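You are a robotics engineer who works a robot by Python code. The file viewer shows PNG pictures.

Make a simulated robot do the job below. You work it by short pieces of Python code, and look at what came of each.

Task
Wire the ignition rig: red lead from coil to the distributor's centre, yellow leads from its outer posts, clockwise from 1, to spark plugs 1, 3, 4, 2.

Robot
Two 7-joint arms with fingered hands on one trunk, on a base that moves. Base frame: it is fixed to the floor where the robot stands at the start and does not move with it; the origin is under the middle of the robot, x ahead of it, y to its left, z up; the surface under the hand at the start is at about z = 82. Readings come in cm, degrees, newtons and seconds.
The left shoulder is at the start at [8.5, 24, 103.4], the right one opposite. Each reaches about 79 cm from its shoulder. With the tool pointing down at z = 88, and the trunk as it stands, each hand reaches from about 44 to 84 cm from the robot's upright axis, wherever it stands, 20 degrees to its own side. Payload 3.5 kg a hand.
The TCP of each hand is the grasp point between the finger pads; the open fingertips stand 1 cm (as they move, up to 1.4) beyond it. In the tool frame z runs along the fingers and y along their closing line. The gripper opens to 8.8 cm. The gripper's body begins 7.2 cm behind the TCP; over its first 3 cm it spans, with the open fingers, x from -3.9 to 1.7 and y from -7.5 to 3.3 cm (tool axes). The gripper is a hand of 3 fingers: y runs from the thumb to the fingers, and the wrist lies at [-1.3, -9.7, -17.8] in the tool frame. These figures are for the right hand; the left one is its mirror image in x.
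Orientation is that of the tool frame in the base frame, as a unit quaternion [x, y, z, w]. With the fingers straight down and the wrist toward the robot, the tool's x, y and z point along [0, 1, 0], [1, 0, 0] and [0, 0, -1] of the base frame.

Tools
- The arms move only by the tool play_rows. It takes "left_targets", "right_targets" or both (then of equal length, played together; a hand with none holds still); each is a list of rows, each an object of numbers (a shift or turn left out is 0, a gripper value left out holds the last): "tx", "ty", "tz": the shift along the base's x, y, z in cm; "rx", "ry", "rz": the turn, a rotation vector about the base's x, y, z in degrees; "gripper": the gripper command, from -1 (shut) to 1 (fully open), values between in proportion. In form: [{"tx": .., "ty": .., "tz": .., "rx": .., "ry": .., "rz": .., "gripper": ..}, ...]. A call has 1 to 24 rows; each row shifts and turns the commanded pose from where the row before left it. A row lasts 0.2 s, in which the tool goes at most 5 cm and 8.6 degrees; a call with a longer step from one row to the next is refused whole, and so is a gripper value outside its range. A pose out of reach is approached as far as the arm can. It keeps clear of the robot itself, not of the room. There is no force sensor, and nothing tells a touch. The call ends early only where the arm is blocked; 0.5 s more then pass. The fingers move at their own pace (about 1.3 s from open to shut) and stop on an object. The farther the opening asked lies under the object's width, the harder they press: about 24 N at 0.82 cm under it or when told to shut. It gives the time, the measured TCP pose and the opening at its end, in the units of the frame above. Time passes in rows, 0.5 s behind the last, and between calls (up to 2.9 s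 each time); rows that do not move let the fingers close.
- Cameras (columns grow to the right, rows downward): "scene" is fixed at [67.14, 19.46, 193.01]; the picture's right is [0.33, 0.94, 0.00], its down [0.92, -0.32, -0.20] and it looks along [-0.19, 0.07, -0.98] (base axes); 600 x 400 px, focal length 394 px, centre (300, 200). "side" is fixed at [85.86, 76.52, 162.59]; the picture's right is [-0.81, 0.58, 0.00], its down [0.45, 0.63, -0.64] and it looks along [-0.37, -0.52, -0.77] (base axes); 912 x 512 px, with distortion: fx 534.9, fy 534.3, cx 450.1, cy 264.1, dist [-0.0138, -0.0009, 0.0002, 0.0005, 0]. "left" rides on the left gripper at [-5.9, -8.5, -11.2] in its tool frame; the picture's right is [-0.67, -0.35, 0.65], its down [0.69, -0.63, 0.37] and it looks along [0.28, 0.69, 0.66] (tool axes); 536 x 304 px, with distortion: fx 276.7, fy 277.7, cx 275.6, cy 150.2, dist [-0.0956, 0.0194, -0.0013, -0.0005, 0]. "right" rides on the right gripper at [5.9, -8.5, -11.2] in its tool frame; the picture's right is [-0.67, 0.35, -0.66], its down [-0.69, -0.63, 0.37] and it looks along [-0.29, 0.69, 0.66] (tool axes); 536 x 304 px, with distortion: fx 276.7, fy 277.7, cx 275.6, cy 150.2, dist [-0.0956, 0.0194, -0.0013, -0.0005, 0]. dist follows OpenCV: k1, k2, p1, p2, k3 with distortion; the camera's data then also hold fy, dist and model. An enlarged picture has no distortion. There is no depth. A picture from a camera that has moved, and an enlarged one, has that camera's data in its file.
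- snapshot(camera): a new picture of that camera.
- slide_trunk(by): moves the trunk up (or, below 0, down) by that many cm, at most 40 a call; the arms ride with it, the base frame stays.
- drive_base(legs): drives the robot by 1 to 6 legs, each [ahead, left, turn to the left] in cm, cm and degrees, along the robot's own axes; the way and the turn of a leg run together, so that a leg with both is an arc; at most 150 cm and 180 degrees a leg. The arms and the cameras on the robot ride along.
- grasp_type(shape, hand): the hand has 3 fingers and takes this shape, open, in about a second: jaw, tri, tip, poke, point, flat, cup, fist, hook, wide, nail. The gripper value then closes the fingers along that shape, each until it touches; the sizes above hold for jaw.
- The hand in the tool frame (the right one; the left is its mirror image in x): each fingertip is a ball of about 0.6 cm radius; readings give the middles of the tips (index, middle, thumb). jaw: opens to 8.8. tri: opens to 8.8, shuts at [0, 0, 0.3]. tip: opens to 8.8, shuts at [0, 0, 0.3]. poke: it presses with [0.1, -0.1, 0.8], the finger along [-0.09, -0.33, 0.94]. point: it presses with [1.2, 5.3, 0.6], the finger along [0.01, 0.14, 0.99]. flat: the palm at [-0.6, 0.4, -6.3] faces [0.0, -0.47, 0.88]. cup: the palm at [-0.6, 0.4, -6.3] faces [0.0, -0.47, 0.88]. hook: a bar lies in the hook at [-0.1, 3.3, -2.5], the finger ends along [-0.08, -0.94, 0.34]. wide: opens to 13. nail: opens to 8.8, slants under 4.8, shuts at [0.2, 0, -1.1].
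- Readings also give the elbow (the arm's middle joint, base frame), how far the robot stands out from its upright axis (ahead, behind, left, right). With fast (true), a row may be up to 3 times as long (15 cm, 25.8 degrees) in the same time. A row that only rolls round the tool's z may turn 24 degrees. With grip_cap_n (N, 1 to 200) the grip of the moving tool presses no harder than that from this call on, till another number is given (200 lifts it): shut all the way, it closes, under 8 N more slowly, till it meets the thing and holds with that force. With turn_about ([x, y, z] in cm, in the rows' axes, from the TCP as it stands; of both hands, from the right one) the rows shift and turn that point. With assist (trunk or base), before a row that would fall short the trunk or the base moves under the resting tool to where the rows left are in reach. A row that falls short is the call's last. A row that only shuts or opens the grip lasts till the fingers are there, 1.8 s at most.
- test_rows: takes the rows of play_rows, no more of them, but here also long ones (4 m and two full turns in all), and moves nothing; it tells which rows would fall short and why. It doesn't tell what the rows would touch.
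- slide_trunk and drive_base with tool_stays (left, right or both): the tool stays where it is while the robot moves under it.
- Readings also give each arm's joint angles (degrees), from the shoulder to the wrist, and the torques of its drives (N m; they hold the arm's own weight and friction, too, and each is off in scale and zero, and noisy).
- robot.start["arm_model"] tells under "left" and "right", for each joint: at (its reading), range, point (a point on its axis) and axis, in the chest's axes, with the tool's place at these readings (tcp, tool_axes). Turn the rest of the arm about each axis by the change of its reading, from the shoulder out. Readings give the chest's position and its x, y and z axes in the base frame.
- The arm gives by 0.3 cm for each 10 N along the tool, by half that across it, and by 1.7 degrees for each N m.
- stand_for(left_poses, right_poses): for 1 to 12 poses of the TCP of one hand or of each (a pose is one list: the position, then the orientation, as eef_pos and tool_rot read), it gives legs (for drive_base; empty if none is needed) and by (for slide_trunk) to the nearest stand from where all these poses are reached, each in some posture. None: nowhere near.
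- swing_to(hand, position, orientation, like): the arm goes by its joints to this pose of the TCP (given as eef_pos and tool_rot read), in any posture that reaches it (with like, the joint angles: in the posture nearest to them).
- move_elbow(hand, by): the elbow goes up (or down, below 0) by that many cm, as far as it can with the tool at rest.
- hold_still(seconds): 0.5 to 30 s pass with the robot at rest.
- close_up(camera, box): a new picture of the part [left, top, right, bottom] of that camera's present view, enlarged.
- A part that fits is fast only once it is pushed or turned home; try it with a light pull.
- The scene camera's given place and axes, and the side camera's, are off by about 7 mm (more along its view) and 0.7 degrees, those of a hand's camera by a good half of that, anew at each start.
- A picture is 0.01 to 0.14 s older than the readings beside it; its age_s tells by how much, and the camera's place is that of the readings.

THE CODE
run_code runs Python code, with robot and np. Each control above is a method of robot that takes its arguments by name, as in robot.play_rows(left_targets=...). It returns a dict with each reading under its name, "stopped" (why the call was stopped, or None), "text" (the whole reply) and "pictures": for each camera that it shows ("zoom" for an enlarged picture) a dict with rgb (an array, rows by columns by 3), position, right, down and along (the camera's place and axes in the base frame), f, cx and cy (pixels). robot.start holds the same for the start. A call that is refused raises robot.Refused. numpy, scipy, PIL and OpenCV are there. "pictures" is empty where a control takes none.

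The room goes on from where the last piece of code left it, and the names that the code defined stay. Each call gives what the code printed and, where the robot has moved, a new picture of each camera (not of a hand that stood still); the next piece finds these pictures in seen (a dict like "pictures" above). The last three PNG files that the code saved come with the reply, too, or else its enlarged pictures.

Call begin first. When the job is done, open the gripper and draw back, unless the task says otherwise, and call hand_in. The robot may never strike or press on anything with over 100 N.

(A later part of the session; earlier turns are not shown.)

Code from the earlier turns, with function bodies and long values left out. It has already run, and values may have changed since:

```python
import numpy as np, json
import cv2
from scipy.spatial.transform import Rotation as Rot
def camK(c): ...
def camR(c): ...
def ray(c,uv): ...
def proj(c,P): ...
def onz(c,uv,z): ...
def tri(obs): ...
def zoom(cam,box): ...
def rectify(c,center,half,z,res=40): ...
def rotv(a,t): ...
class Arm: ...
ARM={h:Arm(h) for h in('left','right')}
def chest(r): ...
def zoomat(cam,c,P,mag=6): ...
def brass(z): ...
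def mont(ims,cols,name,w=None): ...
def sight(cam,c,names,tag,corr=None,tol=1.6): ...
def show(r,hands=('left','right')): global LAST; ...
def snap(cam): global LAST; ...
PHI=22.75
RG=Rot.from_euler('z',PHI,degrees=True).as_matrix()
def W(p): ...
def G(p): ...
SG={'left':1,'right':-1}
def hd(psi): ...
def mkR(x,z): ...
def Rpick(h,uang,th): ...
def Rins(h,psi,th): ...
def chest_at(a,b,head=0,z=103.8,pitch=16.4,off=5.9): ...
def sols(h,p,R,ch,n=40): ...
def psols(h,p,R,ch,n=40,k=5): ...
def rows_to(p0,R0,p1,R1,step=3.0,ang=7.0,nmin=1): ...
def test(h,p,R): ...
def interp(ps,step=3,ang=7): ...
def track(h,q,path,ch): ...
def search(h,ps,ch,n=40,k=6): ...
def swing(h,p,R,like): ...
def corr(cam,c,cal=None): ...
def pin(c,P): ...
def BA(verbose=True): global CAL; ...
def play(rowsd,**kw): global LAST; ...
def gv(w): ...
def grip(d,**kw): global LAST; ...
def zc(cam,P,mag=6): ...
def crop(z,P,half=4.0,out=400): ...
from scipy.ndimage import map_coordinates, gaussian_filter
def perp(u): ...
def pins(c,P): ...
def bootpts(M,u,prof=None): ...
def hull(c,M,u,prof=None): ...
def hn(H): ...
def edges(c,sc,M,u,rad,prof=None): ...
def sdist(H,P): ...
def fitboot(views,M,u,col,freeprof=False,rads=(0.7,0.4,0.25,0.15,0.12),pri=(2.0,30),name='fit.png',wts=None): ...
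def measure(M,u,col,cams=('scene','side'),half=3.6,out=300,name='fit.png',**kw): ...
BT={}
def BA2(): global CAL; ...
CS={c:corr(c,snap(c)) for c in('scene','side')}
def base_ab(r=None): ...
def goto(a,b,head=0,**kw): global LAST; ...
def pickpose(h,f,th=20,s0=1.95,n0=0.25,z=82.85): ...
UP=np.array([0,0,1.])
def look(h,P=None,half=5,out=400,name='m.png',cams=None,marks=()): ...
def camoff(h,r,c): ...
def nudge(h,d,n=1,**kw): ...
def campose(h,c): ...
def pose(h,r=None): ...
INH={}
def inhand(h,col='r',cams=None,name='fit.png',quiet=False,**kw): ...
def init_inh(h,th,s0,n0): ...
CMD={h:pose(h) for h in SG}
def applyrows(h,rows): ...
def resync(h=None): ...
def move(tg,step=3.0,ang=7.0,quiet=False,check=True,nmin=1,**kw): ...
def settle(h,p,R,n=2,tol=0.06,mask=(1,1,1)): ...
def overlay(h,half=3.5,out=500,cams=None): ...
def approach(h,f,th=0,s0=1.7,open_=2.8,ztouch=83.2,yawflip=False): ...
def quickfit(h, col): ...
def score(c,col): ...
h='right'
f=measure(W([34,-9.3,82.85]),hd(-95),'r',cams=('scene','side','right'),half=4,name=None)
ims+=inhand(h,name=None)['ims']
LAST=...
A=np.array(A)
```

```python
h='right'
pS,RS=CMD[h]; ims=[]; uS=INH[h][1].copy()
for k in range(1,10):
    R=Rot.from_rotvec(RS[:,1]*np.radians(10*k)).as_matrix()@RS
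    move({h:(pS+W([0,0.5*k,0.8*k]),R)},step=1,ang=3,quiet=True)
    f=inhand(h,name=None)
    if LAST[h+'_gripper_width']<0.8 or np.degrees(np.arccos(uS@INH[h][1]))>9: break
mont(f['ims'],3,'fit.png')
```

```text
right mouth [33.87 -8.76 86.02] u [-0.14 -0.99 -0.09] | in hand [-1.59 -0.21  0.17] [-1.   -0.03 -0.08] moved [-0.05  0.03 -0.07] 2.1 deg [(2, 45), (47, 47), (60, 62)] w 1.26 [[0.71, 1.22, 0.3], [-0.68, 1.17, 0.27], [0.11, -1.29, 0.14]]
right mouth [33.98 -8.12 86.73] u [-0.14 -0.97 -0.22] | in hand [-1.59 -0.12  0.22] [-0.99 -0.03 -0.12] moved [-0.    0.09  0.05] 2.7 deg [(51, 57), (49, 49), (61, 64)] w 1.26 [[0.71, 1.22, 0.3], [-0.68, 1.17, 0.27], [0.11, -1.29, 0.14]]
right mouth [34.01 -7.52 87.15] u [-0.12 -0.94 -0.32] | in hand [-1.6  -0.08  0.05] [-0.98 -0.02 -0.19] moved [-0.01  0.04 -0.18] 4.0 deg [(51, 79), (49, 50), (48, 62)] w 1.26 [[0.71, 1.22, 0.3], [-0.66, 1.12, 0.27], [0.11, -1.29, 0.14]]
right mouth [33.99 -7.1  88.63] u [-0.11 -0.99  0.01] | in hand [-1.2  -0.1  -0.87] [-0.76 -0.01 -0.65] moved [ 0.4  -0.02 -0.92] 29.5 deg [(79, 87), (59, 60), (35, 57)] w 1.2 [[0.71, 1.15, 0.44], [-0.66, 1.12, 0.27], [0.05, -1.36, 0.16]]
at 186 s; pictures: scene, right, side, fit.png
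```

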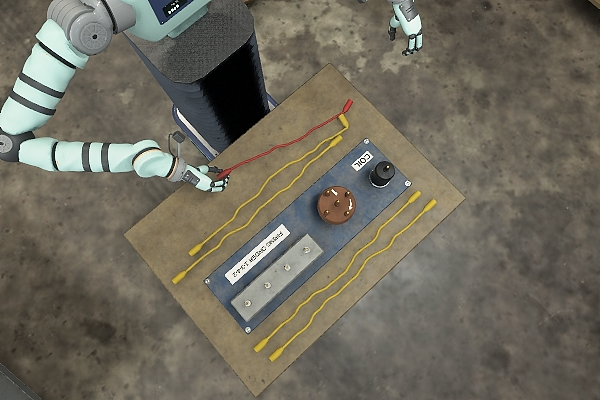

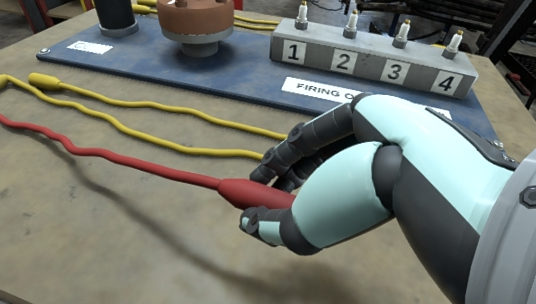

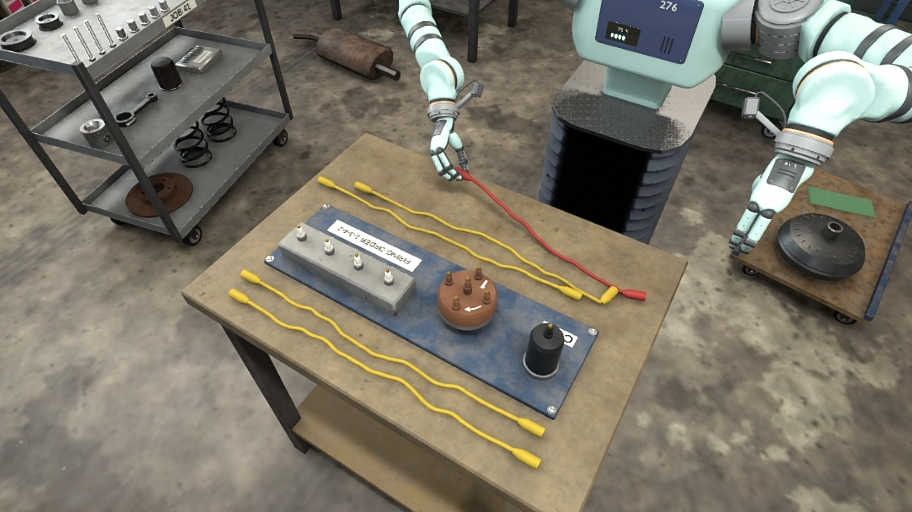

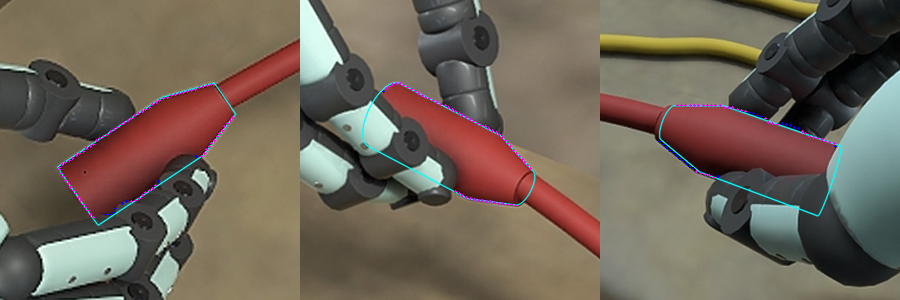

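```python
h='right'
move({h:(W([33.5,-9,84.3]),Rot.from_rotvec(RS[:,1]*np.radians(30)).as_matrix()@RS)},step=0.8,quiet=True)
grip({h:3.2})
move({h:(W([33.5,-9,91]),Rpick(h,-95,10))},step=2,quiet=True)
from scipy.optimize import minimize
def rod(L,ang,end,Lg=10.,n=20,x0=None):
    ds=L/n; EI=Lg**3
    def xy(t): return np.cumsum(ds*np.stack([np.cos(t),np.sin(t)],1),0)
    def E(t):
        k=np.diff(np.r_[np.radians(ang),t]); P=xy(t); return (0.5*EI*(k**2).sum()/ds+ds*(P[:,1].sum()-0.5*P[-1,1]))/100
    t0=x0 if x0 is not None else np.arctan2(end[1],end[0])+np.linspace(0.6,-0.6,n)
    s=minimize(E,t0,constraints={'type':'eq','fun':lambda t:xy(t)[-1]-end},method='SLSQP',options=dict(maxiter=300))
    t=s.x; M=EI*(t[0]-np.radians(ang))/ds; return M,xy(t),np.degrees(t[-1])
for L in(38.5,55):
    print('L',L)
    for ang,end in[(0,(.95,0)),(0,(.8,0)),(30,(.85,.35)),(60,(.65,.6)),(90,(.6,.6)),(90,(.5,.7)),(90,(.4,.8)),(90,(.3,.9)),(90,(.5,.4)),(90,(.6,.2)),(90,(.4,.0)),(90,(.6,0))]:
        M,P,te=rod(L,ang,np.array(end)*L); print('  ang',ang,'end',np.array(end)*L,'M %.0f'%M,'zmin %.1f zmax %.1f'%(P[:,1].min(),P[:,1].max()),'end dir %.0f'%te)
```

```text
right w 2.92 [[0.81, 2.2, 0.26], [-0.73, 2.17, 0.39], [0.03, -2.24, 0.3]]
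L 38.5
  ang 0 end [36.57  0.  ] M -92 zmin -5.4 zmax 0.0 end dir 30
  ang 0 end [30.8  0. ] M -18 zmin -0.1 zmax 8.9 end dir -78
  ang 30 end [32.73 13.47] M -131 zmin -0.0 zmax 13.5 end dir 59
  ang 60 end [25.03 23.1 ] M 60 zmin 1.8 zmax 23.1 end dir 10
  ang 90 end [23.1 23.1] M 58 zmin 1.9 zmax 23.1 end dir 23
  ang 90 end [19.25 26.95] M 68 zmin 1.9 zmax 26.9 end dir 29
  ang 90 end [15.4 30.8] M 66 zmin 1.9 zmax 30.8 end dir 39
  ang 90 end [11.55 34.65] M 48 zmin 1.9 zmax 34.6 end dir 56
  ang 90 end [19.25 15.4 ] M 100 zmin 1.9 zmax 18.9 end dir -20
  ang 90 end [23.1  7.7] M 48 zmin 1.9 zmax 16.0 end dir -41
  ang 90 end [15.4  0. ] M -5 zmin 0.0 zmax 14.5 end dir -111
  ang 90 end [23.1  0. ] M -8 zmin -0.0 zmax 13.1 end dir -67
L 55
  ang 0 end [52.25  0.  ] M -91 zmin -7.7 zmax 0.0 end dir 29
  ang 0 end [44.  0.] M -144 zmin -14.8 zmax 0.0 end dir 58
  ang 30 end [46.75 19.25] M -132 zmin -1.1 zmax 19.2 end dir 56
  ang 60 end [35.75 33.  ] M -163 zmin 1.5 zmax 33.0 end dir 79
  ang 90 end [33. 33.] M -205 zmin 2.3 zmax 33.0 end dir 86
  ang 90 end [27.5 38.5] M -181 zmin 2.4 zmax 38.5 end dir 92
  ang 90 end [22. 44.] M -150 zmin 2.5 zmax 44.0 end dir 94
  ang 90 end [16.5 49.5] M -105 zmin 2.6 zmax 49.5 end dir 93
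  ang 90 end [27.5 22. ] M -263 zmin -4.4 zmax 22.0 end dir 102
  ang 90 end [33. 11.] M -296 zmin -10.5 zmax 11.0 end dir 92
  ang 90 end [22.  0.] M -323 zmin -15.8 zmax 2.0 end dir -316
  ang 90 end [33.  0.] M -328 zmin -17.3 zmax 1.7 end dir 86
at 191 s; pictures: scene, right, side
```

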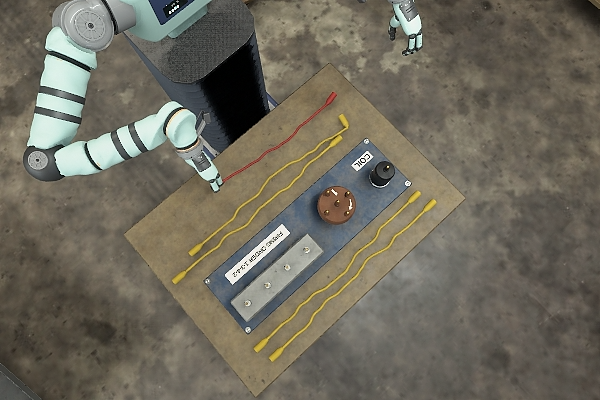

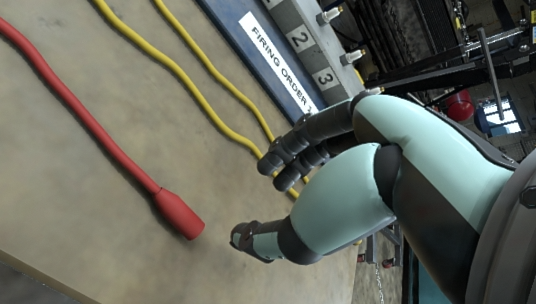

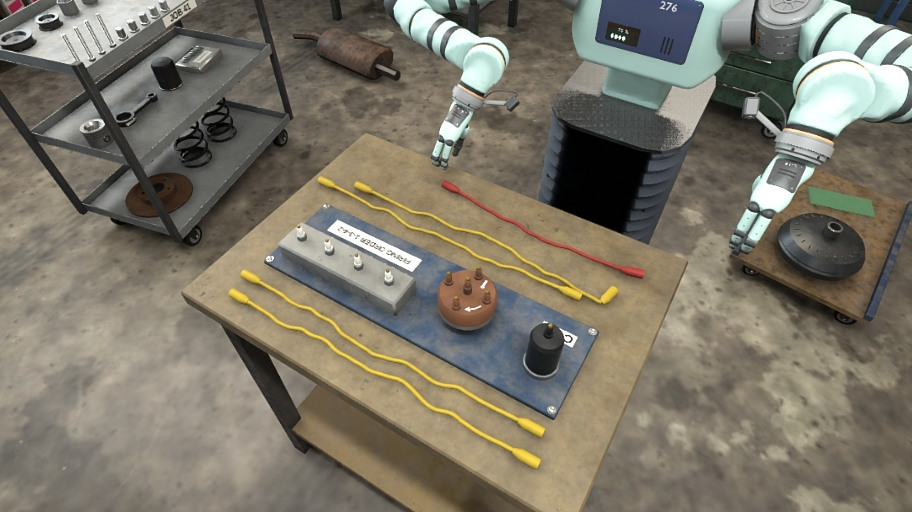

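```python
EA,EB=W([1,0,0]),W([0,1,0])
def Rax(a,d): return Rot.from_rotvec(np.array(a)*np.radians(d)).as_matrix()
def Rgen(h,al,ro,th=10,yaw=0): return Rax(UP,yaw)@Rax(EA,-SG[h]*al)@Rax(EB,-ro)@Rpick(h,90*SG[h],th)
print(np.abs(Rgen('right',90,70)-Rins('right',20,10)).max(),np.abs(Rgen('left',90,70)-Rins('left',-20,10)).max())
ch=chest(LAST)
def trk(h,ps,ch=None,q=None):
    ch=ch or chest(LAST); q=np.array(LAST[h+'_joint angles']) if q is None else q
    allp=[pose(h)]+ps
    for a,b in zip(allp[:-1],allp[1:]):
        t=track(h,q,interp([a,b]),ch)
        if t is None: print('  FAIL to',G(b[0])); return
        q=t[0][-1]; pts=ARM[h].fk(q,ch)[2]; print('  ',G(b[0]).round(0),q.round(0),'step %d marg %d'%t[1:3],'elb',G(pts[3]).round(0),'wr',G(pts[5]).round(0))
trk('right',[(W([33,-7,84]),Rgen('right',0,0)),(W([38,-6,100]),Rgen('right',0,0)),(W([48,-4,106]),Rgen('right',0,70)),(W([52,4,104]),Rgen('right',45,75)),(W([58,10,100]),Rgen('right',90,80)),(W([61,12,93]),Rgen('right',90,85))])
trk('left',[(W([33,35,84]),Rgen('left',0,0)),(W([38,35,100]),Rgen('left',0,0)),(W([48,35,110]),Rgen('left',0,70)),(W([55,33,126]),Rgen('left',0,70)),(W([60,33,115]),Rgen('left',45,70)),(W([63,27,96]),Rgen('left',90,60))])
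ims=[]
for n,uv,a in [('RL',(335,92),110),('RR',(211,188),-95)]:
    f=measure(onz(CS['scene'],uv,82.85),hd(a),'r',cams=('scene','side')+(('right',) if n=='RR' else ()),name=None,rads=(1.5,1.0,0.7,0.4,0.25,0.15,0.12),half=5); BT[n]=f; ims+=f['ims']
    print(n,G(f['M']),G(f['u']),f['st'])
mont(ims,5,'fit.png')
```

```text
1.1102230246251565e-16 1.1102230246251565e-16
   [33. -7. 84.] [  40.   64.  -58.  130.   52. -101.  104.] step 6 marg 9 elb [ 12. -32. 105.] wr [ 23.  -5. 102.]
   [ 38.  -6. 100.] [  63.   68.  -48.  129.   88. -116.  105.] step 6 marg 11 elb [ 18. -31. 114.] wr [ 28.  -4. 118.]
   [ 48.  -4. 106.] [ 50.  58. -61. 122. -14. -98. 122.] step 11 marg 8 elb [ 17. -28. 106.] wr [ 28.  -2. 103.]
   [ 52.   4. 104.] [  46.   27.  -47.  103.  -19. -102.  150.] step 4 marg 22 elb [ 19. -16.  96.] wr [ 32.   9. 102.]
   [ 58.  10. 100.] [ 45. -10. -16.  75. -43. -79. 169.] step 9 marg 3 elb [16.  1. 94.] wr [ 39.  16. 102.]
  FAIL to [61. 12. 93.]
   [33. 35. 84.] [  53.   56.  -70.  128.   56. -106.  114.] step 4 marg 14 elb [ 16.  61. 106.] wr [ 23.  33. 102.]
   [ 38.  35. 100.] [  73.   62.  -58.  127.   89. -115.  110.] step 5 marg 14 elb [ 19.  60. 116.] wr [ 28.  33. 118.]
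   [ 48.  35. 110.] [  64.   58.  -69.  123.   -2. -105.  126.] step 9 marg 10 elb [ 19.  60. 110.] wr [ 28.  33. 107.]
   [ 55.  33. 126.] [ 85.  57. -61. 109.  15. -91. 110.] step 3 marg 20 elb [ 22.  57. 119.] wr [ 35.  31. 123.]
   [ 60.  33. 115.] [ 68.  41. -50.  95.   6. -92. 147.] step 5 marg 25 elb [ 23.  52. 109.] wr [ 40.  30. 114.]
   [63. 27. 96.] [ 49.  15. -31.  71. -22. -54. 169.] step 9 marg 3 elb [19. 43. 96.] wr [43. 27. 98.]
RL [35.32 35.7  82.84] [-0.23  0.97 -0.  ] [(102, 102), (107, 107)]
RR [ 33.32 -10.4   82.93] [-0.11 -0.99  0.01] [(16, 17), (81, 98), (96, 106)]
at 191 s; pictures: fit.png
```

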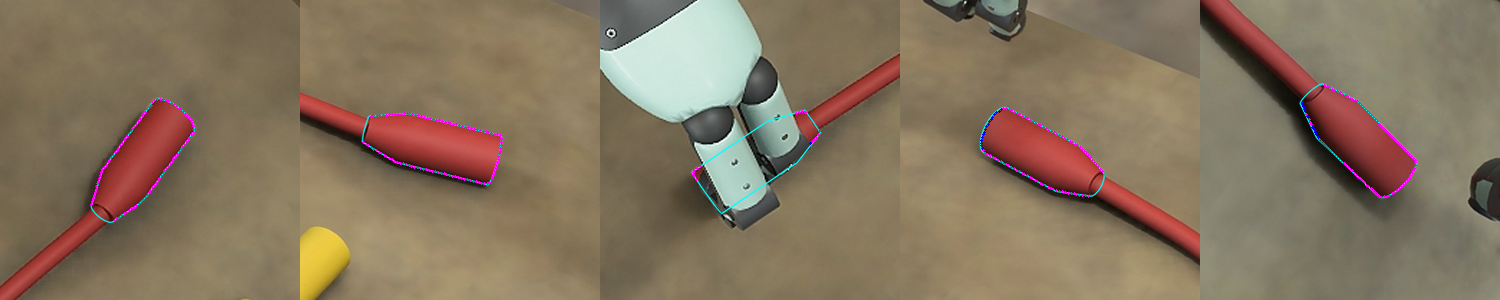

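```python
def chest_at(a,b,head=0,z=116.7):
    t=(z-103.8)/12.9; pitch=max(0,16.4-9.4*t); off=5.9-4.75*min(t,1.4)
    R=Rot.from_euler('ZY',[PHI+head,pitch],degrees=True).as_matrix()
    return W([a,b,z])+off*hd(head),R
def best(h,p,R,ch,elbmin=93,n=14):
    A=ARM[h];out=[]
    for q3 in np.linspace(-80,50,n):
        q0=np.array([50,10-q3*0.4,q3,80,-10-0.3*q3,-60,130-0.6*q3]); q0=np.clip(q0,A.rng[:,0]+4,A.rng[:,1]-4)
        q,e=A.ik(p,R,ch,q0)
        if e<0.1 and q[5]<0 and q[6]>0:
            pts=A.fk(q,ch)[2]
            if pts[3][2]>elbmin or G(pts[3])[0]<18: out.append((min((q-A.rng[:,0]).min(),(A.rng[:,1]-q).min()),q,G(pts[3])))
    return max(out,key=lambda t:t[0]) if out else None
for zc_ in(108,116.7):
  for th in(10,):
    for psi in(-20,0,20,45):
        row=[]
        for db in(0,-10,-20,-30,-40):
            s=best('right',W([61,db,92.5]),Rins('right',psi,th),chest_at(-7,0,0,zc_))
            row.append('   --   ' if s is None else 'm%2d e%3d'%(s[0],s[2][2]))
        print('chest',zc_,'th',th,'psi',psi,row)
```

```text
chest 108 th 10 psi -20 ['   --   ', '   --   ', '   --   ', '   --   ', '   --   ']
chest 108 th 10 psi 0 ['   --   ', 'm 3 e 85', 'm10 e 82', 'm25 e 81', 'm32 e 81']
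chest 108 th 10 psi 20 ['m 3 e 84', 'm16 e 81', 'm28 e 81', 'm38 e 80', 'm46 e 82']
chest 108 th 10 psi 45 ['m14 e 82', 'm25 e 80', 'm42 e 82', 'm46 e 85', 'm57 e 88']
chest 116.7 th 10 psi -20 ['   --   ', '   --   ', '   --   ', '   --   ', '   --   ']
chest 116.7 th 10 psi 0 ['   --   ', '   --   ', 'm 4 e 92', 'm14 e 91', 'm24 e 91']
chest 116.7 th 10 psi 20 ['   --   ', 'm11 e 91', 'm22 e 89', 'm32 e 89', 'm41 e 90']
chest 116.7 th 10 psi 45 ['m22 e 92', 'm34 e 91', 'm44 e 92', 'm59 e 94', 'm62 e 96']
at 191 s; pictures: none, as the robot has not moved
```

```python
ims=[]
for h,n in(('left','RL'),('right','RR')):
    approach(h,BT[n],th=10,s0=1.55,ztouch=83.35)
grip({'left':0,'right':0},grip_cap_n=11)
for h in SG: inhand(h,name=None)
move({h:(CMD[h][0]+W([0,-SG[h]*0.5,3.5]),CMD[h][1]) for h in SG},step=0.6,quiet=True)
for h in SG: ims+=inhand(h,name=None)['ims']
mont(ims,6,'fit.png')
```

```text
left w 2.79 [[-0.7, 1.93, 0.33], [0.7, 1.98, 0.24], [-0.03, -1.84, 0.21]]
left down, err [-0.1  -0.17 -0.11]
right w 2.8 [[0.8, 2.04, 0.3], [-0.81, 2.03, 0.36], [-0.02, -1.99, 0.27]]
right down, err [-0.05 -0.05 -0.06]
left w 1.5 [[-0.68, 1.06, 0.28], [0.65, 1.18, 0.29], [0.01, -1.3, 0.19]]
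right w 1.03 [[0.69, 1.32, 0.23], [-0.83, 1.09, 0.46], [-0.1, -1.33, 0.27]]
left mouth [35.21 35.71 82.78] u [-0.18  0.98 -0.  ] | in hand [1.6  0.06 0.8 ] [0.98 0.04 0.18] moved [0.13 0.06 0.2 ] 2.6 deg [(42, 53), (41, 41), (63, 66)] w 1.5 [[-0.68, 1.06, 0.28], [0.65, 1.18, 0.29], [0.01, -1.3, 0.19]]
right mouth [ 33.12 -10.4   82.83] u [-0.16 -0.99  0.01] | in hand [-1.42 -0.12  0.75] [-0.99 -0.05  0.16] moved [ 0.05 -0.12  0.16] 2.9 deg [(17, 21), (51, 52), (60, 62)] w 1.03 [[0.69, 1.32, 0.23], [-0.83, 1.09, 0.46], [-0.1, -1.33, 0.27]]
left mouth [35.02 35.42 86.27] u [-0.2   0.98  0.07] | in hand [1.67 0.09 0.82] [0.99 0.03 0.11] moved [0.07 0.03 0.03] 4.1 deg [(45, 52), (11, 34), (67, 67)] w 1.42 [[-0.68, 1.06, 0.28], [0.81, 1.13, 0.36], [0.01, -1.3, 0.19]]
right mouth [33.15 -9.86 86.36] u [-0.18 -0.98  0.03] | in hand [-1.43 -0.21  0.69] [-0.99 -0.07  0.14] moved [-0.01 -0.08 -0.06] 1.5 deg [(18, 22), (48, 52), (61, 61)] w 1.03 [[0.69, 1.32, 0.23], [-0.83, 1.09, 0.46], [-0.1, -1.33, 0.27]]
at 205 s; pictures: scene, right, left, side, fit.png
```

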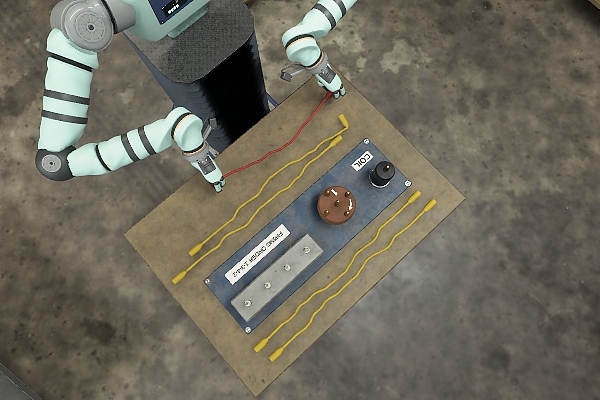

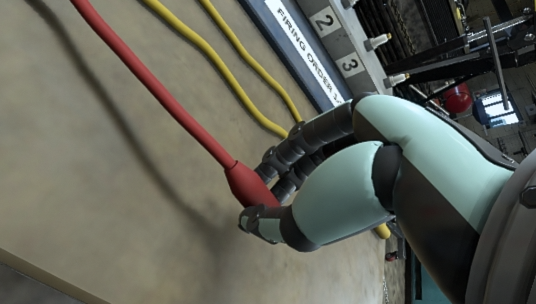

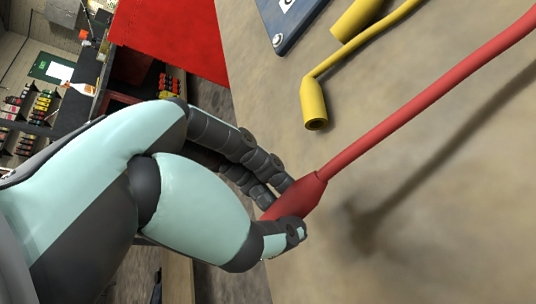

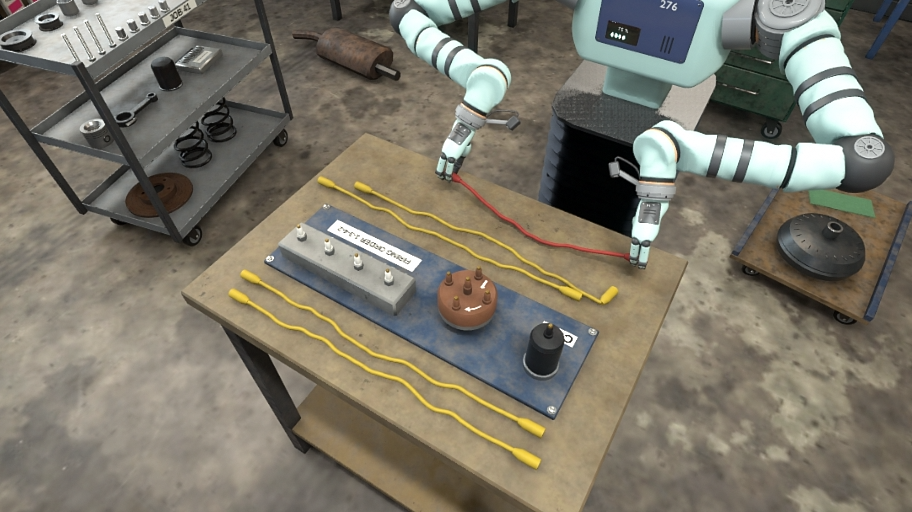

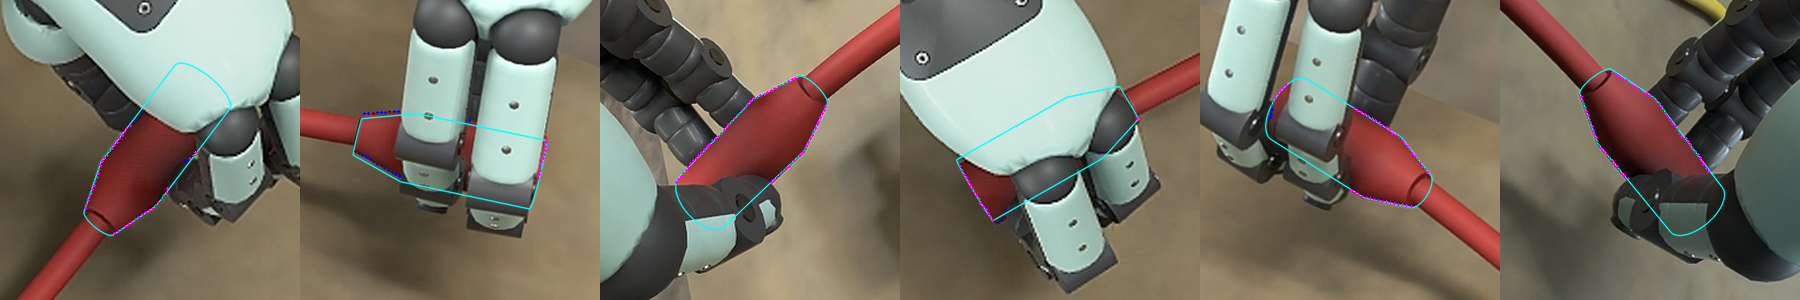

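```python
REF={h:(INH[h][0].copy(),INH[h][1].copy()) for h in SG}
def check(h,col,lim=8):
    # the hand camera alone: has the boot moved in the fingers?
    p,R=pose(h); m,u=REF[h]
    f=measure(p+R@m,R@u,col,cams=(h,),name=None,pri=(0.3,10),rads=(0.5,0.3,0.15,0.12)); z=f['views'][0]
    def seg(M,u): a=pin(z,M-1.5*u)[0]; b=pin(z,M-4*u)[0]; return np.degrees(np.arctan2(*(b-a)[::-1])),a*7.2/300
    a0,c0=seg(p+R@m,R@u); a1,c1=seg(f['M'],f['u']); da=(a1-a0+180)%360-180
    ok=abs(da)<lim and np.linalg.norm(c1-c0)<0.35 and f['st'][0][0]>25 and LAST[h+'_gripper_width']>0.75
    return ok,'%s d%.1f deg %.2f cm n%d w%.2f'%(h,da,np.linalg.norm(c1-c0),f['st'][0][0],LAST[h+'_gripper_width']),f['ims'][0]
def stages(seq,col,hands=('left','right'),step=1.5,ang=3.5,lim=8):
    ims=[]
    for k,tg in enumerate(seq):
        move(tg,step=step,ang=ang,quiet=True); cs=[check(h,col,lim) for h in hands]
        print(k,' | '.join(c[1] for c in cs),' '.join(str(np.round(LAST[h+'_joint angles']).astype(int)) for h in tg)); ims=[c[2] for c in cs]
        if not all(c[0] for c in cs): print('HALT'); mont(ims,2,'chk.png'); return False
    mont(ims,2,'chk.png'); return True
def T(h,p,al,ro,th=10,yaw=0): return (W(p),Rgen(h,al,ro,th,yaw))
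seq=[{'left':T('left',[35,33.3,92],0,0),'right':T('right',[35,-8.3,92],0,0)},
     {'left':T('left',[37,33.3,97],0,20),'right':T('right',[37,-8.2,97],0,20)},
     {'left':T('left',[40,33.2,100],0,45),'right':T('right',[40,-8.1,100],0,45)},
     {'left':T('left',[44,33,104],0,70),'right':T('right',[44,-8,104],0,70)}]
stages(seq,'r')
```

```text
0 left d1.2 deg 0.00 cm n67 w1.42 | right d-1.9 deg 0.02 cm n59 w1.03 [  69   58  -70  130   75 -112  119] [  48   70  -50  133   71 -105  102]
1 left d6.6 deg 0.09 cm n64 w1.19 | right d-2.9 deg 0.03 cm n59 w1.02 [  69   59  -70  137   60 -121  128] [  46   72  -49  140   50 -105  108]
2 left d-1.4 deg 0.22 cm n24 w0.02 | right d-0.2 deg 0.26 cm n1 w0.95 [  65   56  -78  136   29 -124  134] [  39   69  -53  140   13 -101  114]
HALT
at 212 s; pictures: scene, right, left, side, chk.png
```

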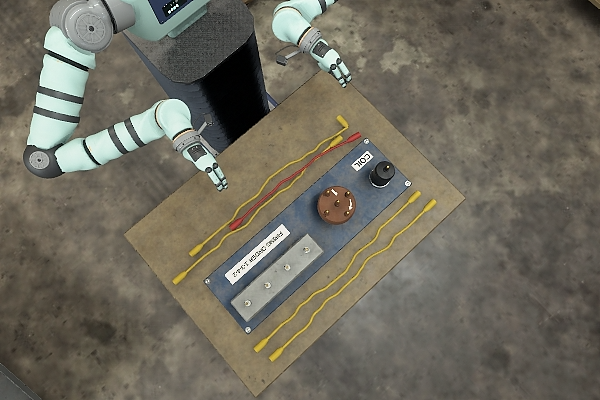

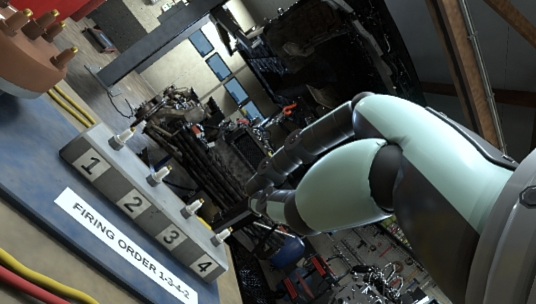

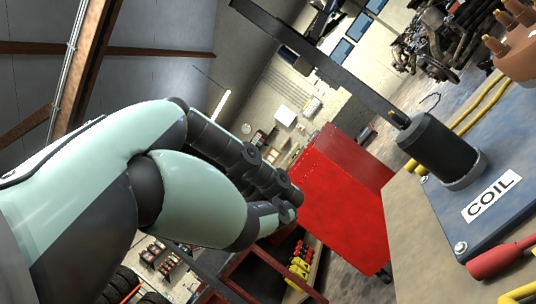

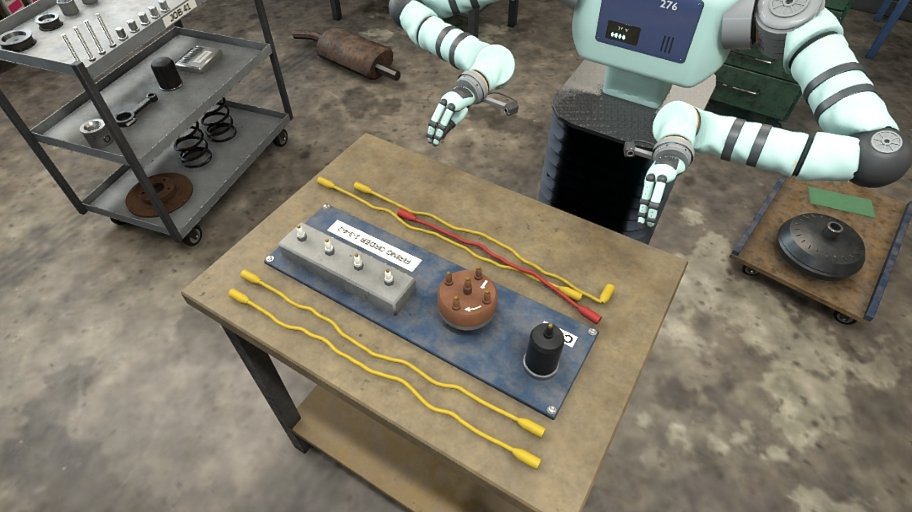

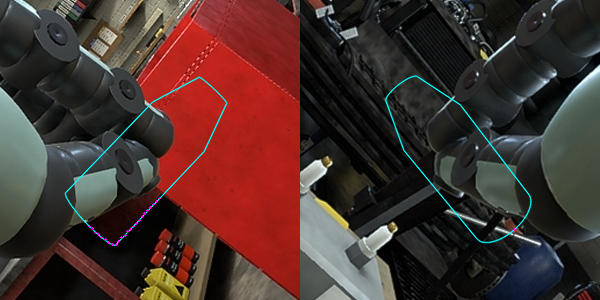

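```python
move({'right':(W([52,-2,110]),Rins('right',45,5)),'left':(W([44,44,108]),Rpick('left',90,0))},quiet=True)
ims=[]
for sh in('hook','cup','fist','flat','wide'):
    r=robot.grasp_type(shape=sh,hand='right'); LAST=r
    for g in(1,0,-0.5,-1):
        r=robot.play_rows(right_targets=[dict(gripper=g)],grip_cap_n=15); r=robot.hold_still(seconds=0.5); LAST=r
        print(sh,g,r['right_gripper_width'],r['right_fingertips'])
        p,R=pose('right'); ims.append(look('right',p-4*R[:,2],half=7.5,out=260,name=None,cams=('side',))[0])
mont([ims[4*j+i] for i in range(4) for j in range(5)],5,'m.png')
```

```text
hook 1 3.95 [[0.63, 2.85, -1.36], [-0.87, 3.09, -0.81], [4.19, 4.04, -3.51]]
hook 0 1.97 [[0.62, 0.87, -2.79], [-0.86, 1.1, -2.39], [4.03, 4.0, -3.5]]
hook -0.5 1.02 [[0.6, 0.5, -3.62], [-0.82, 0.51, -3.26], [4.22, 4.04, -3.49]]
hook -1 0.0 [[0.59, 0.29, -4.9], [-0.93, 0.15, -4.81], [3.31, 4.41, -3.64]]
cup 1 6.0 [[1.57, 8.31, -2.37], [-0.81, 9.12, -1.77], [4.55, 3.35, -2.88]]
cup 0 3.51 [[1.32, 7.05, -1.18], [-0.79, 7.57, -0.35], [4.5, 3.45, -2.96]]
cup -0.5 1.49 [[1.32, 6.09, -0.56], [-0.77, 6.68, 0.06], [4.5, 3.45, -2.96]]
cup -1 0.02 [[0.68, 1.44, -0.32], [-0.77, 1.56, 0.27], [4.5, 3.45, -2.96]]
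fist 1 0.02 [[0.39, -0.37, -4.76], [-0.81, -0.58, -4.78], [1.75, 1.52, -1.59]]
fist 0 0.02 [[0.39, -0.37, -4.76], [-0.81, -0.58, -4.78], [1.75, 1.52, -1.59]]
fist -0.5 0.02 [[0.39, -0.37, -4.76], [-0.81, -0.58, -4.78], [1.75, 1.52, -1.59]]
fist -1 0.02 [[0.39, -0.37, -4.76], [-0.81, -0.58, -4.78], [1.75, 1.52, -1.59]]
flat 1 8.07 [[1.03, 7.94, -2.11], [-0.89, 8.87, -1.62], [3.34, 4.74, -4.03]]
flat 0 8.07 [[1.03, 7.94, -2.11], [-0.89, 8.87, -1.62], [3.34, 4.74, -4.03]]
flat -0.5 8.07 [[1.03, 7.94, -2.11], [-0.89, 8.87, -1.62], [3.34, 4.74, -4.03]]
flat -1 8.07 [[1.03, 7.94, -2.11], [-0.89, 8.87, -1.62], [3.34, 4.74, -4.03]]
wide 1 13.01 [[0.67, 7.04, -1.19], [-0.88, 7.13, -1.08], [0.09, -7.11, -1.3]]
wide 0 6.45 [[0.46, 3.78, 0.31], [-0.85, 3.83, 0.34], [-0.02, -3.91, 0.23]]
wide -0.5 3.32 [[0.52, 2.18, 0.3], [-0.92, 2.24, 0.23], [-0.08, -2.19, 0.17]]
wide -1 0.0 [[0.56, 0.18, 0.33], [-0.97, 0.13, 0.26], [-0.13, -0.19, 0.22]]
at 276 s; pictures: scene, right, left, side, m.png
```

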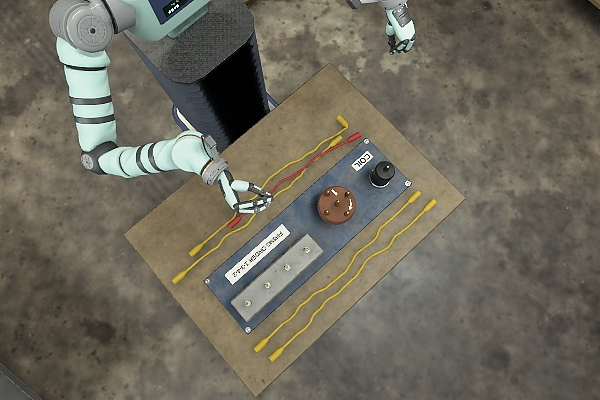

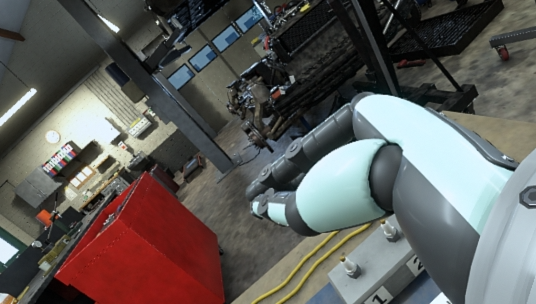

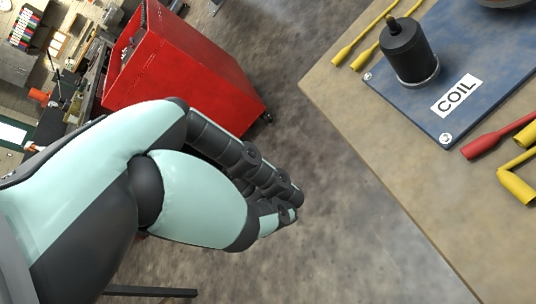

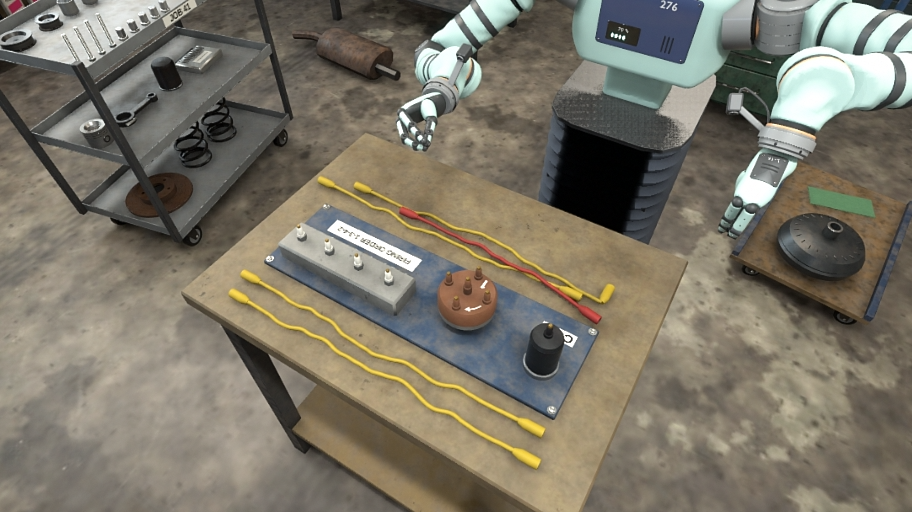

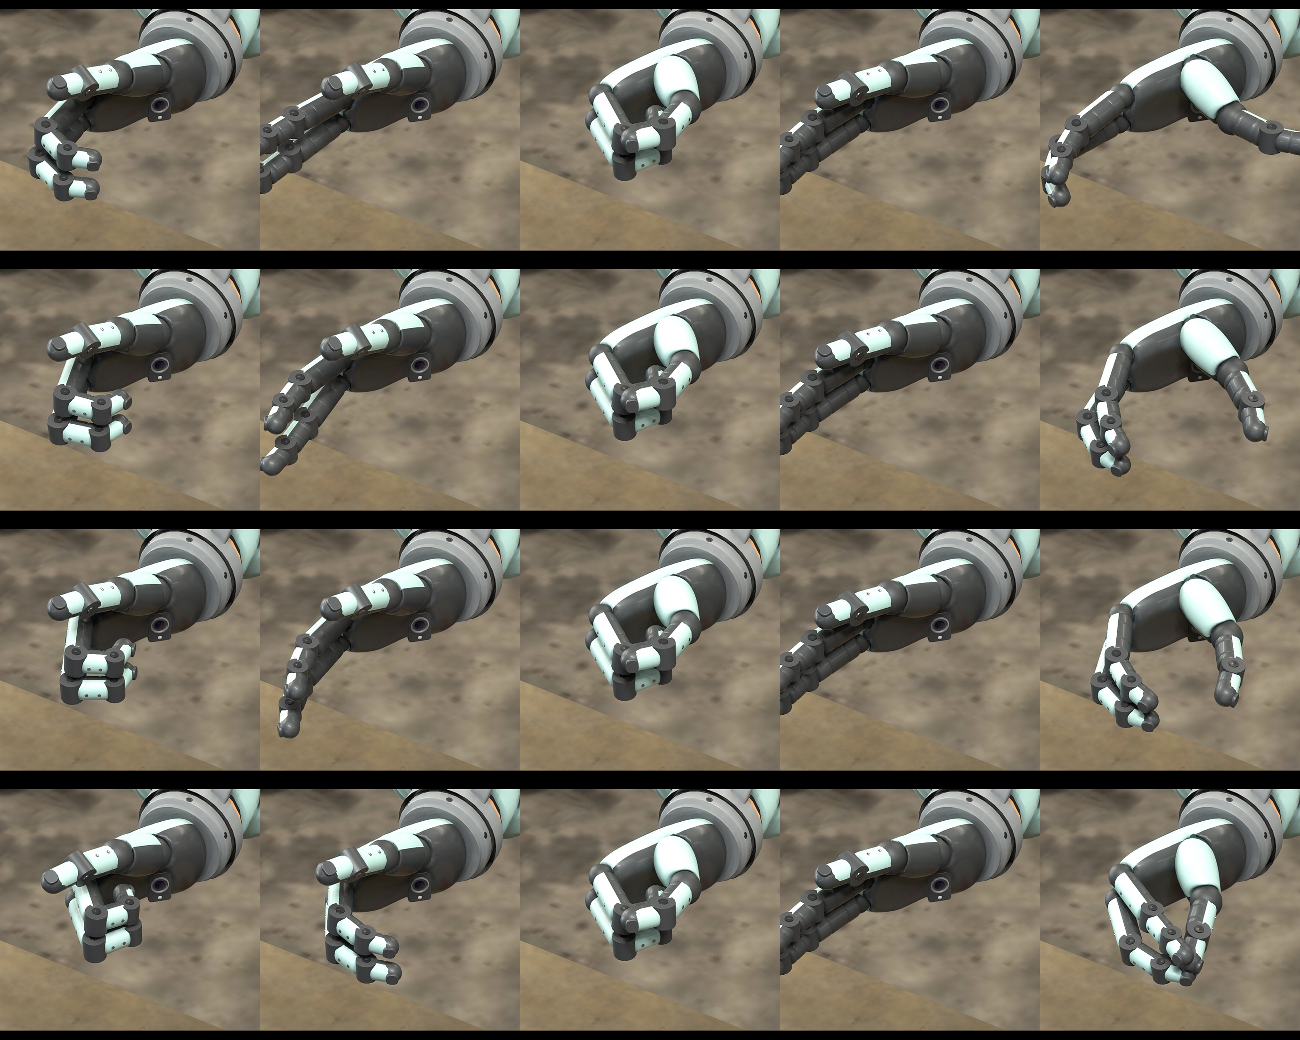

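```python
r=robot.grasp_type(shape='tri',hand='right'); LAST=r
grip({'left':2.8,'right':2.8})
move({'right':(W([44,-24,108]),Rpick('right',-90,0))},quiet=True)
def topview(c,half,z=82.5,res=25,cam='scene',grid=5):
    P=W([c[0],c[1],z]); mag=max(1,min(6,100/ (max(half)*2.6)*1.0))
    zz=zc(cam,P,mag) if mag>1.05 else CS[cam] if False else (zc(cam,P,mag) if mag>1.05 else corr(cam,snap(cam)))
    A,B=np.meshgrid(np.arange(half[0],-half[0],-1/res)+c[0],np.arange(half[1],-half[1],-1/res)+c[1],indexing='ij')
    Q=(RG@np.stack([A.ravel(),B.ravel(),np.full(A.size,z)])).T; uv=pins(zz,Q)
    im=cv2.remap(zz['rgb'],uv[:,0].reshape(A.shape).astype('f4'),uv[:,1].reshape(A.shape).astype('f4'),cv2.INTER_CUBIC)
    for a in np.arange(np.ceil((c[0]-half[0])/grid)*grid,c[0]+half[0],grid):
        y=int((c[0]+half[0]-a)*res); cv2.line(im,(0,y),(8,y),(255,255,255)); cv2.putText(im,'%g'%a,(10,y+4),0,0.4,(255,255,255))
    for b in np.arange(np.ceil((c[1]-half[1])/grid)*grid,c[1]+half[1],grid):
        x=int((c[1]+half[1]-b)*res); cv2.line(im,(x,0),(x,8),(255,255,255)); cv2.putText(im,'%g'%b,(x-8,20),0,0.4,(255,255,255))
    return im
mont([topview((46,31),(8,10),res=30),topview((45,-10),(8,10),res=30)],2,'m.png')
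ims=[]
for n,uv,a in [('RL',(360,134),80),('RR',(231,228),-95)]:
    f=measure(onz(CS['scene'],uv,82.85),hd(a),'r',name=None,rads=(1.5,1.0,0.7,0.4,0.25,0.15,0.12),half=5); BT[n]=f; ims+=f['ims']
    print(n,G(f['M']),G(f['u']),f['st'])
mont(ims,4,'fit.png')
```

```text
left w 2.82 [[-0.65, 2.02, 0.31], [0.65, 1.98, 0.28], [0.05, -2.02, 0.22]]
right w 2.66 [[0.67, 2.02, 0.47], [-0.74, 2.02, 0.44], [0.01, -2.05, 0.24]]
RL [49.64 32.39 82.86] [ 0.19  0.98 -0.03] [(102, 102), (104, 104)]
RR [ 45.01 -13.6   82.83] [ 0.   -1.   -0.02] [(103, 103), (86, 98)]
at 282 s; pictures: scene, right, left, side, m.png, fit.png
```

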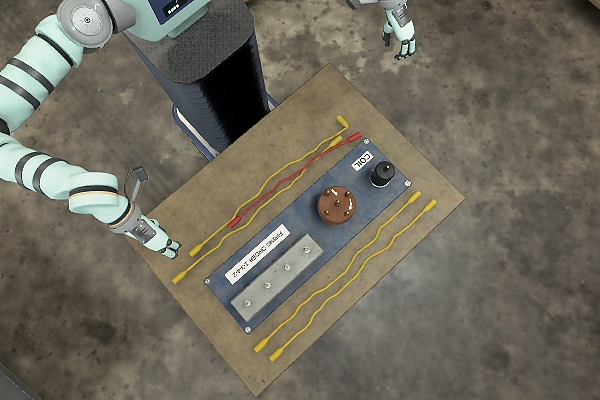

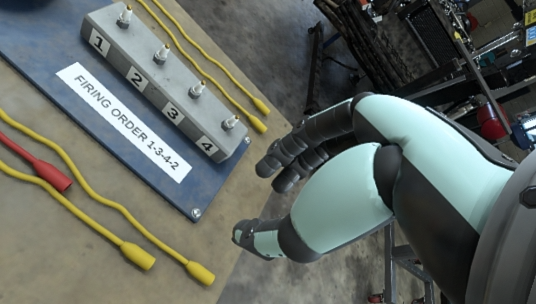

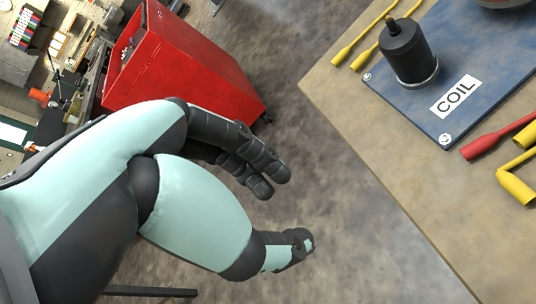

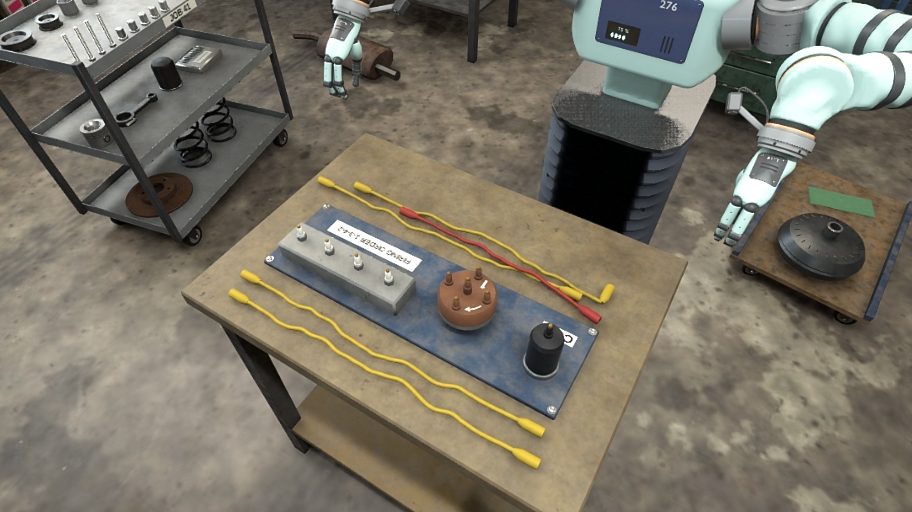

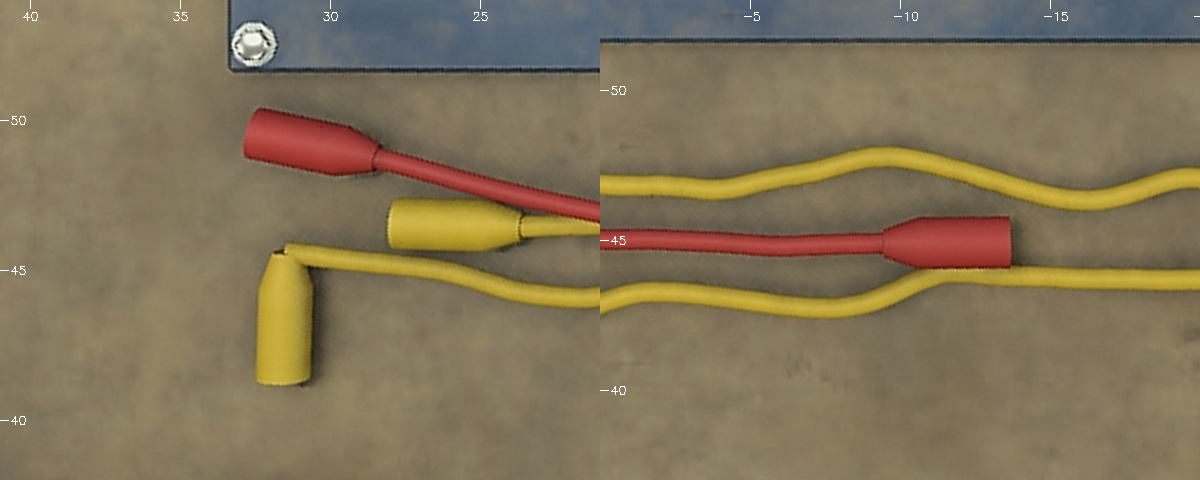

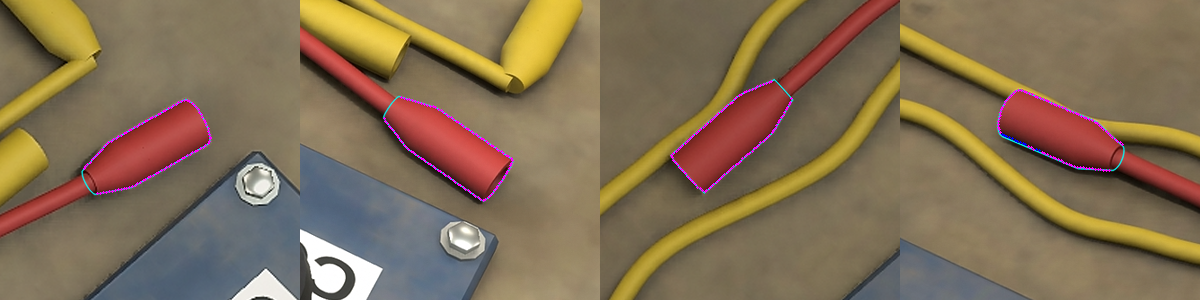

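```python
def approach(h,f,th=0,s0=1.7,open_=2.8,ztouch=83.1,side=0.0,hover=5):
    p,R=pickpose(h,f,th=th,s0=s0,n0=0); p[2]=ztouch; p=p+side*R[:,1]
    grip({h:open_})
    move({h:(p+hover*UP,R)},quiet=True)
    move({h:(p+1.8*UP,R)},step=1.5,quiet=True)
    e=settle(h,p+1.8*UP,R,n=3)
    move({h:(CMD[h][0]-1.9*UP,CMD[h][1])},step=0.4,quiet=True,check=False)
    print(h,'down, err',G(pose(h)[0]-p),'z',round(pose(h)[0][2],2)); init_inh(h,th,s0,0.25)
h='left'
approach(h,BT['RL'],s0=1.7,open_=2.3,side=-0.25)
ims=look(h,half=4,out=300,name=None)
grip({h:0},grip_cap_n=14)
inhand(h,name=None)
move({h:(CMD[h][0]+W([-1,0,3]),CMD[h][1])},step=0.6,quiet=True)
ims+=inhand(h,name=None)['ims']
mont(ims,6,'fit.png')
```

```text
left w 2.36 [[-0.65, 1.68, 0.3], [0.67, 1.66, 0.31], [0.0, -1.85, 0.25]]
left at [48.98 30.52 83.24] err [ 0.05 -0.58  0.25] rot 0.1 w 2.38 q [ 69.  48. -76.  90.  59. -60.  77.] elb [ 22.  55. 109.]
left down, err [-0.09 -0.25  0.14] z 83.24
left w 1.13 [[-0.75, 0.99, 0.31], [0.74, 0.99, 0.3], [0.07, -1.38, 0.31]]
left mouth [49.04 32.52 82.85] u [ 0.13  0.99 -0.04] | in hand [ 1.98 -0.31  0.24] [ 1.   -0.06  0.04] moved [ 0.28 -0.31 -0.01] 4.3 deg [(48, 55), (38, 38), (58, 59)] w 1.13 [[-0.75, 0.99, 0.31], [0.74, 0.99, 0.3], [0.07, -1.38, 0.31]]
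left mouth [48.15 32.62 85.95] u [0.15 0.99 0.03] | in hand [ 1.94 -0.3   0.05] [ 1.   -0.05 -0.03] moved [-0.04  0.01 -0.19] 4.2 deg [(48, 55), (38, 38), (52, 60)] w 1.1 [[-0.66, 1.1, 0.39], [0.74, 0.99, 0.3], [0.07, -1.38, 0.31]]
at 293 s; pictures: scene, left, side, fit.png
```

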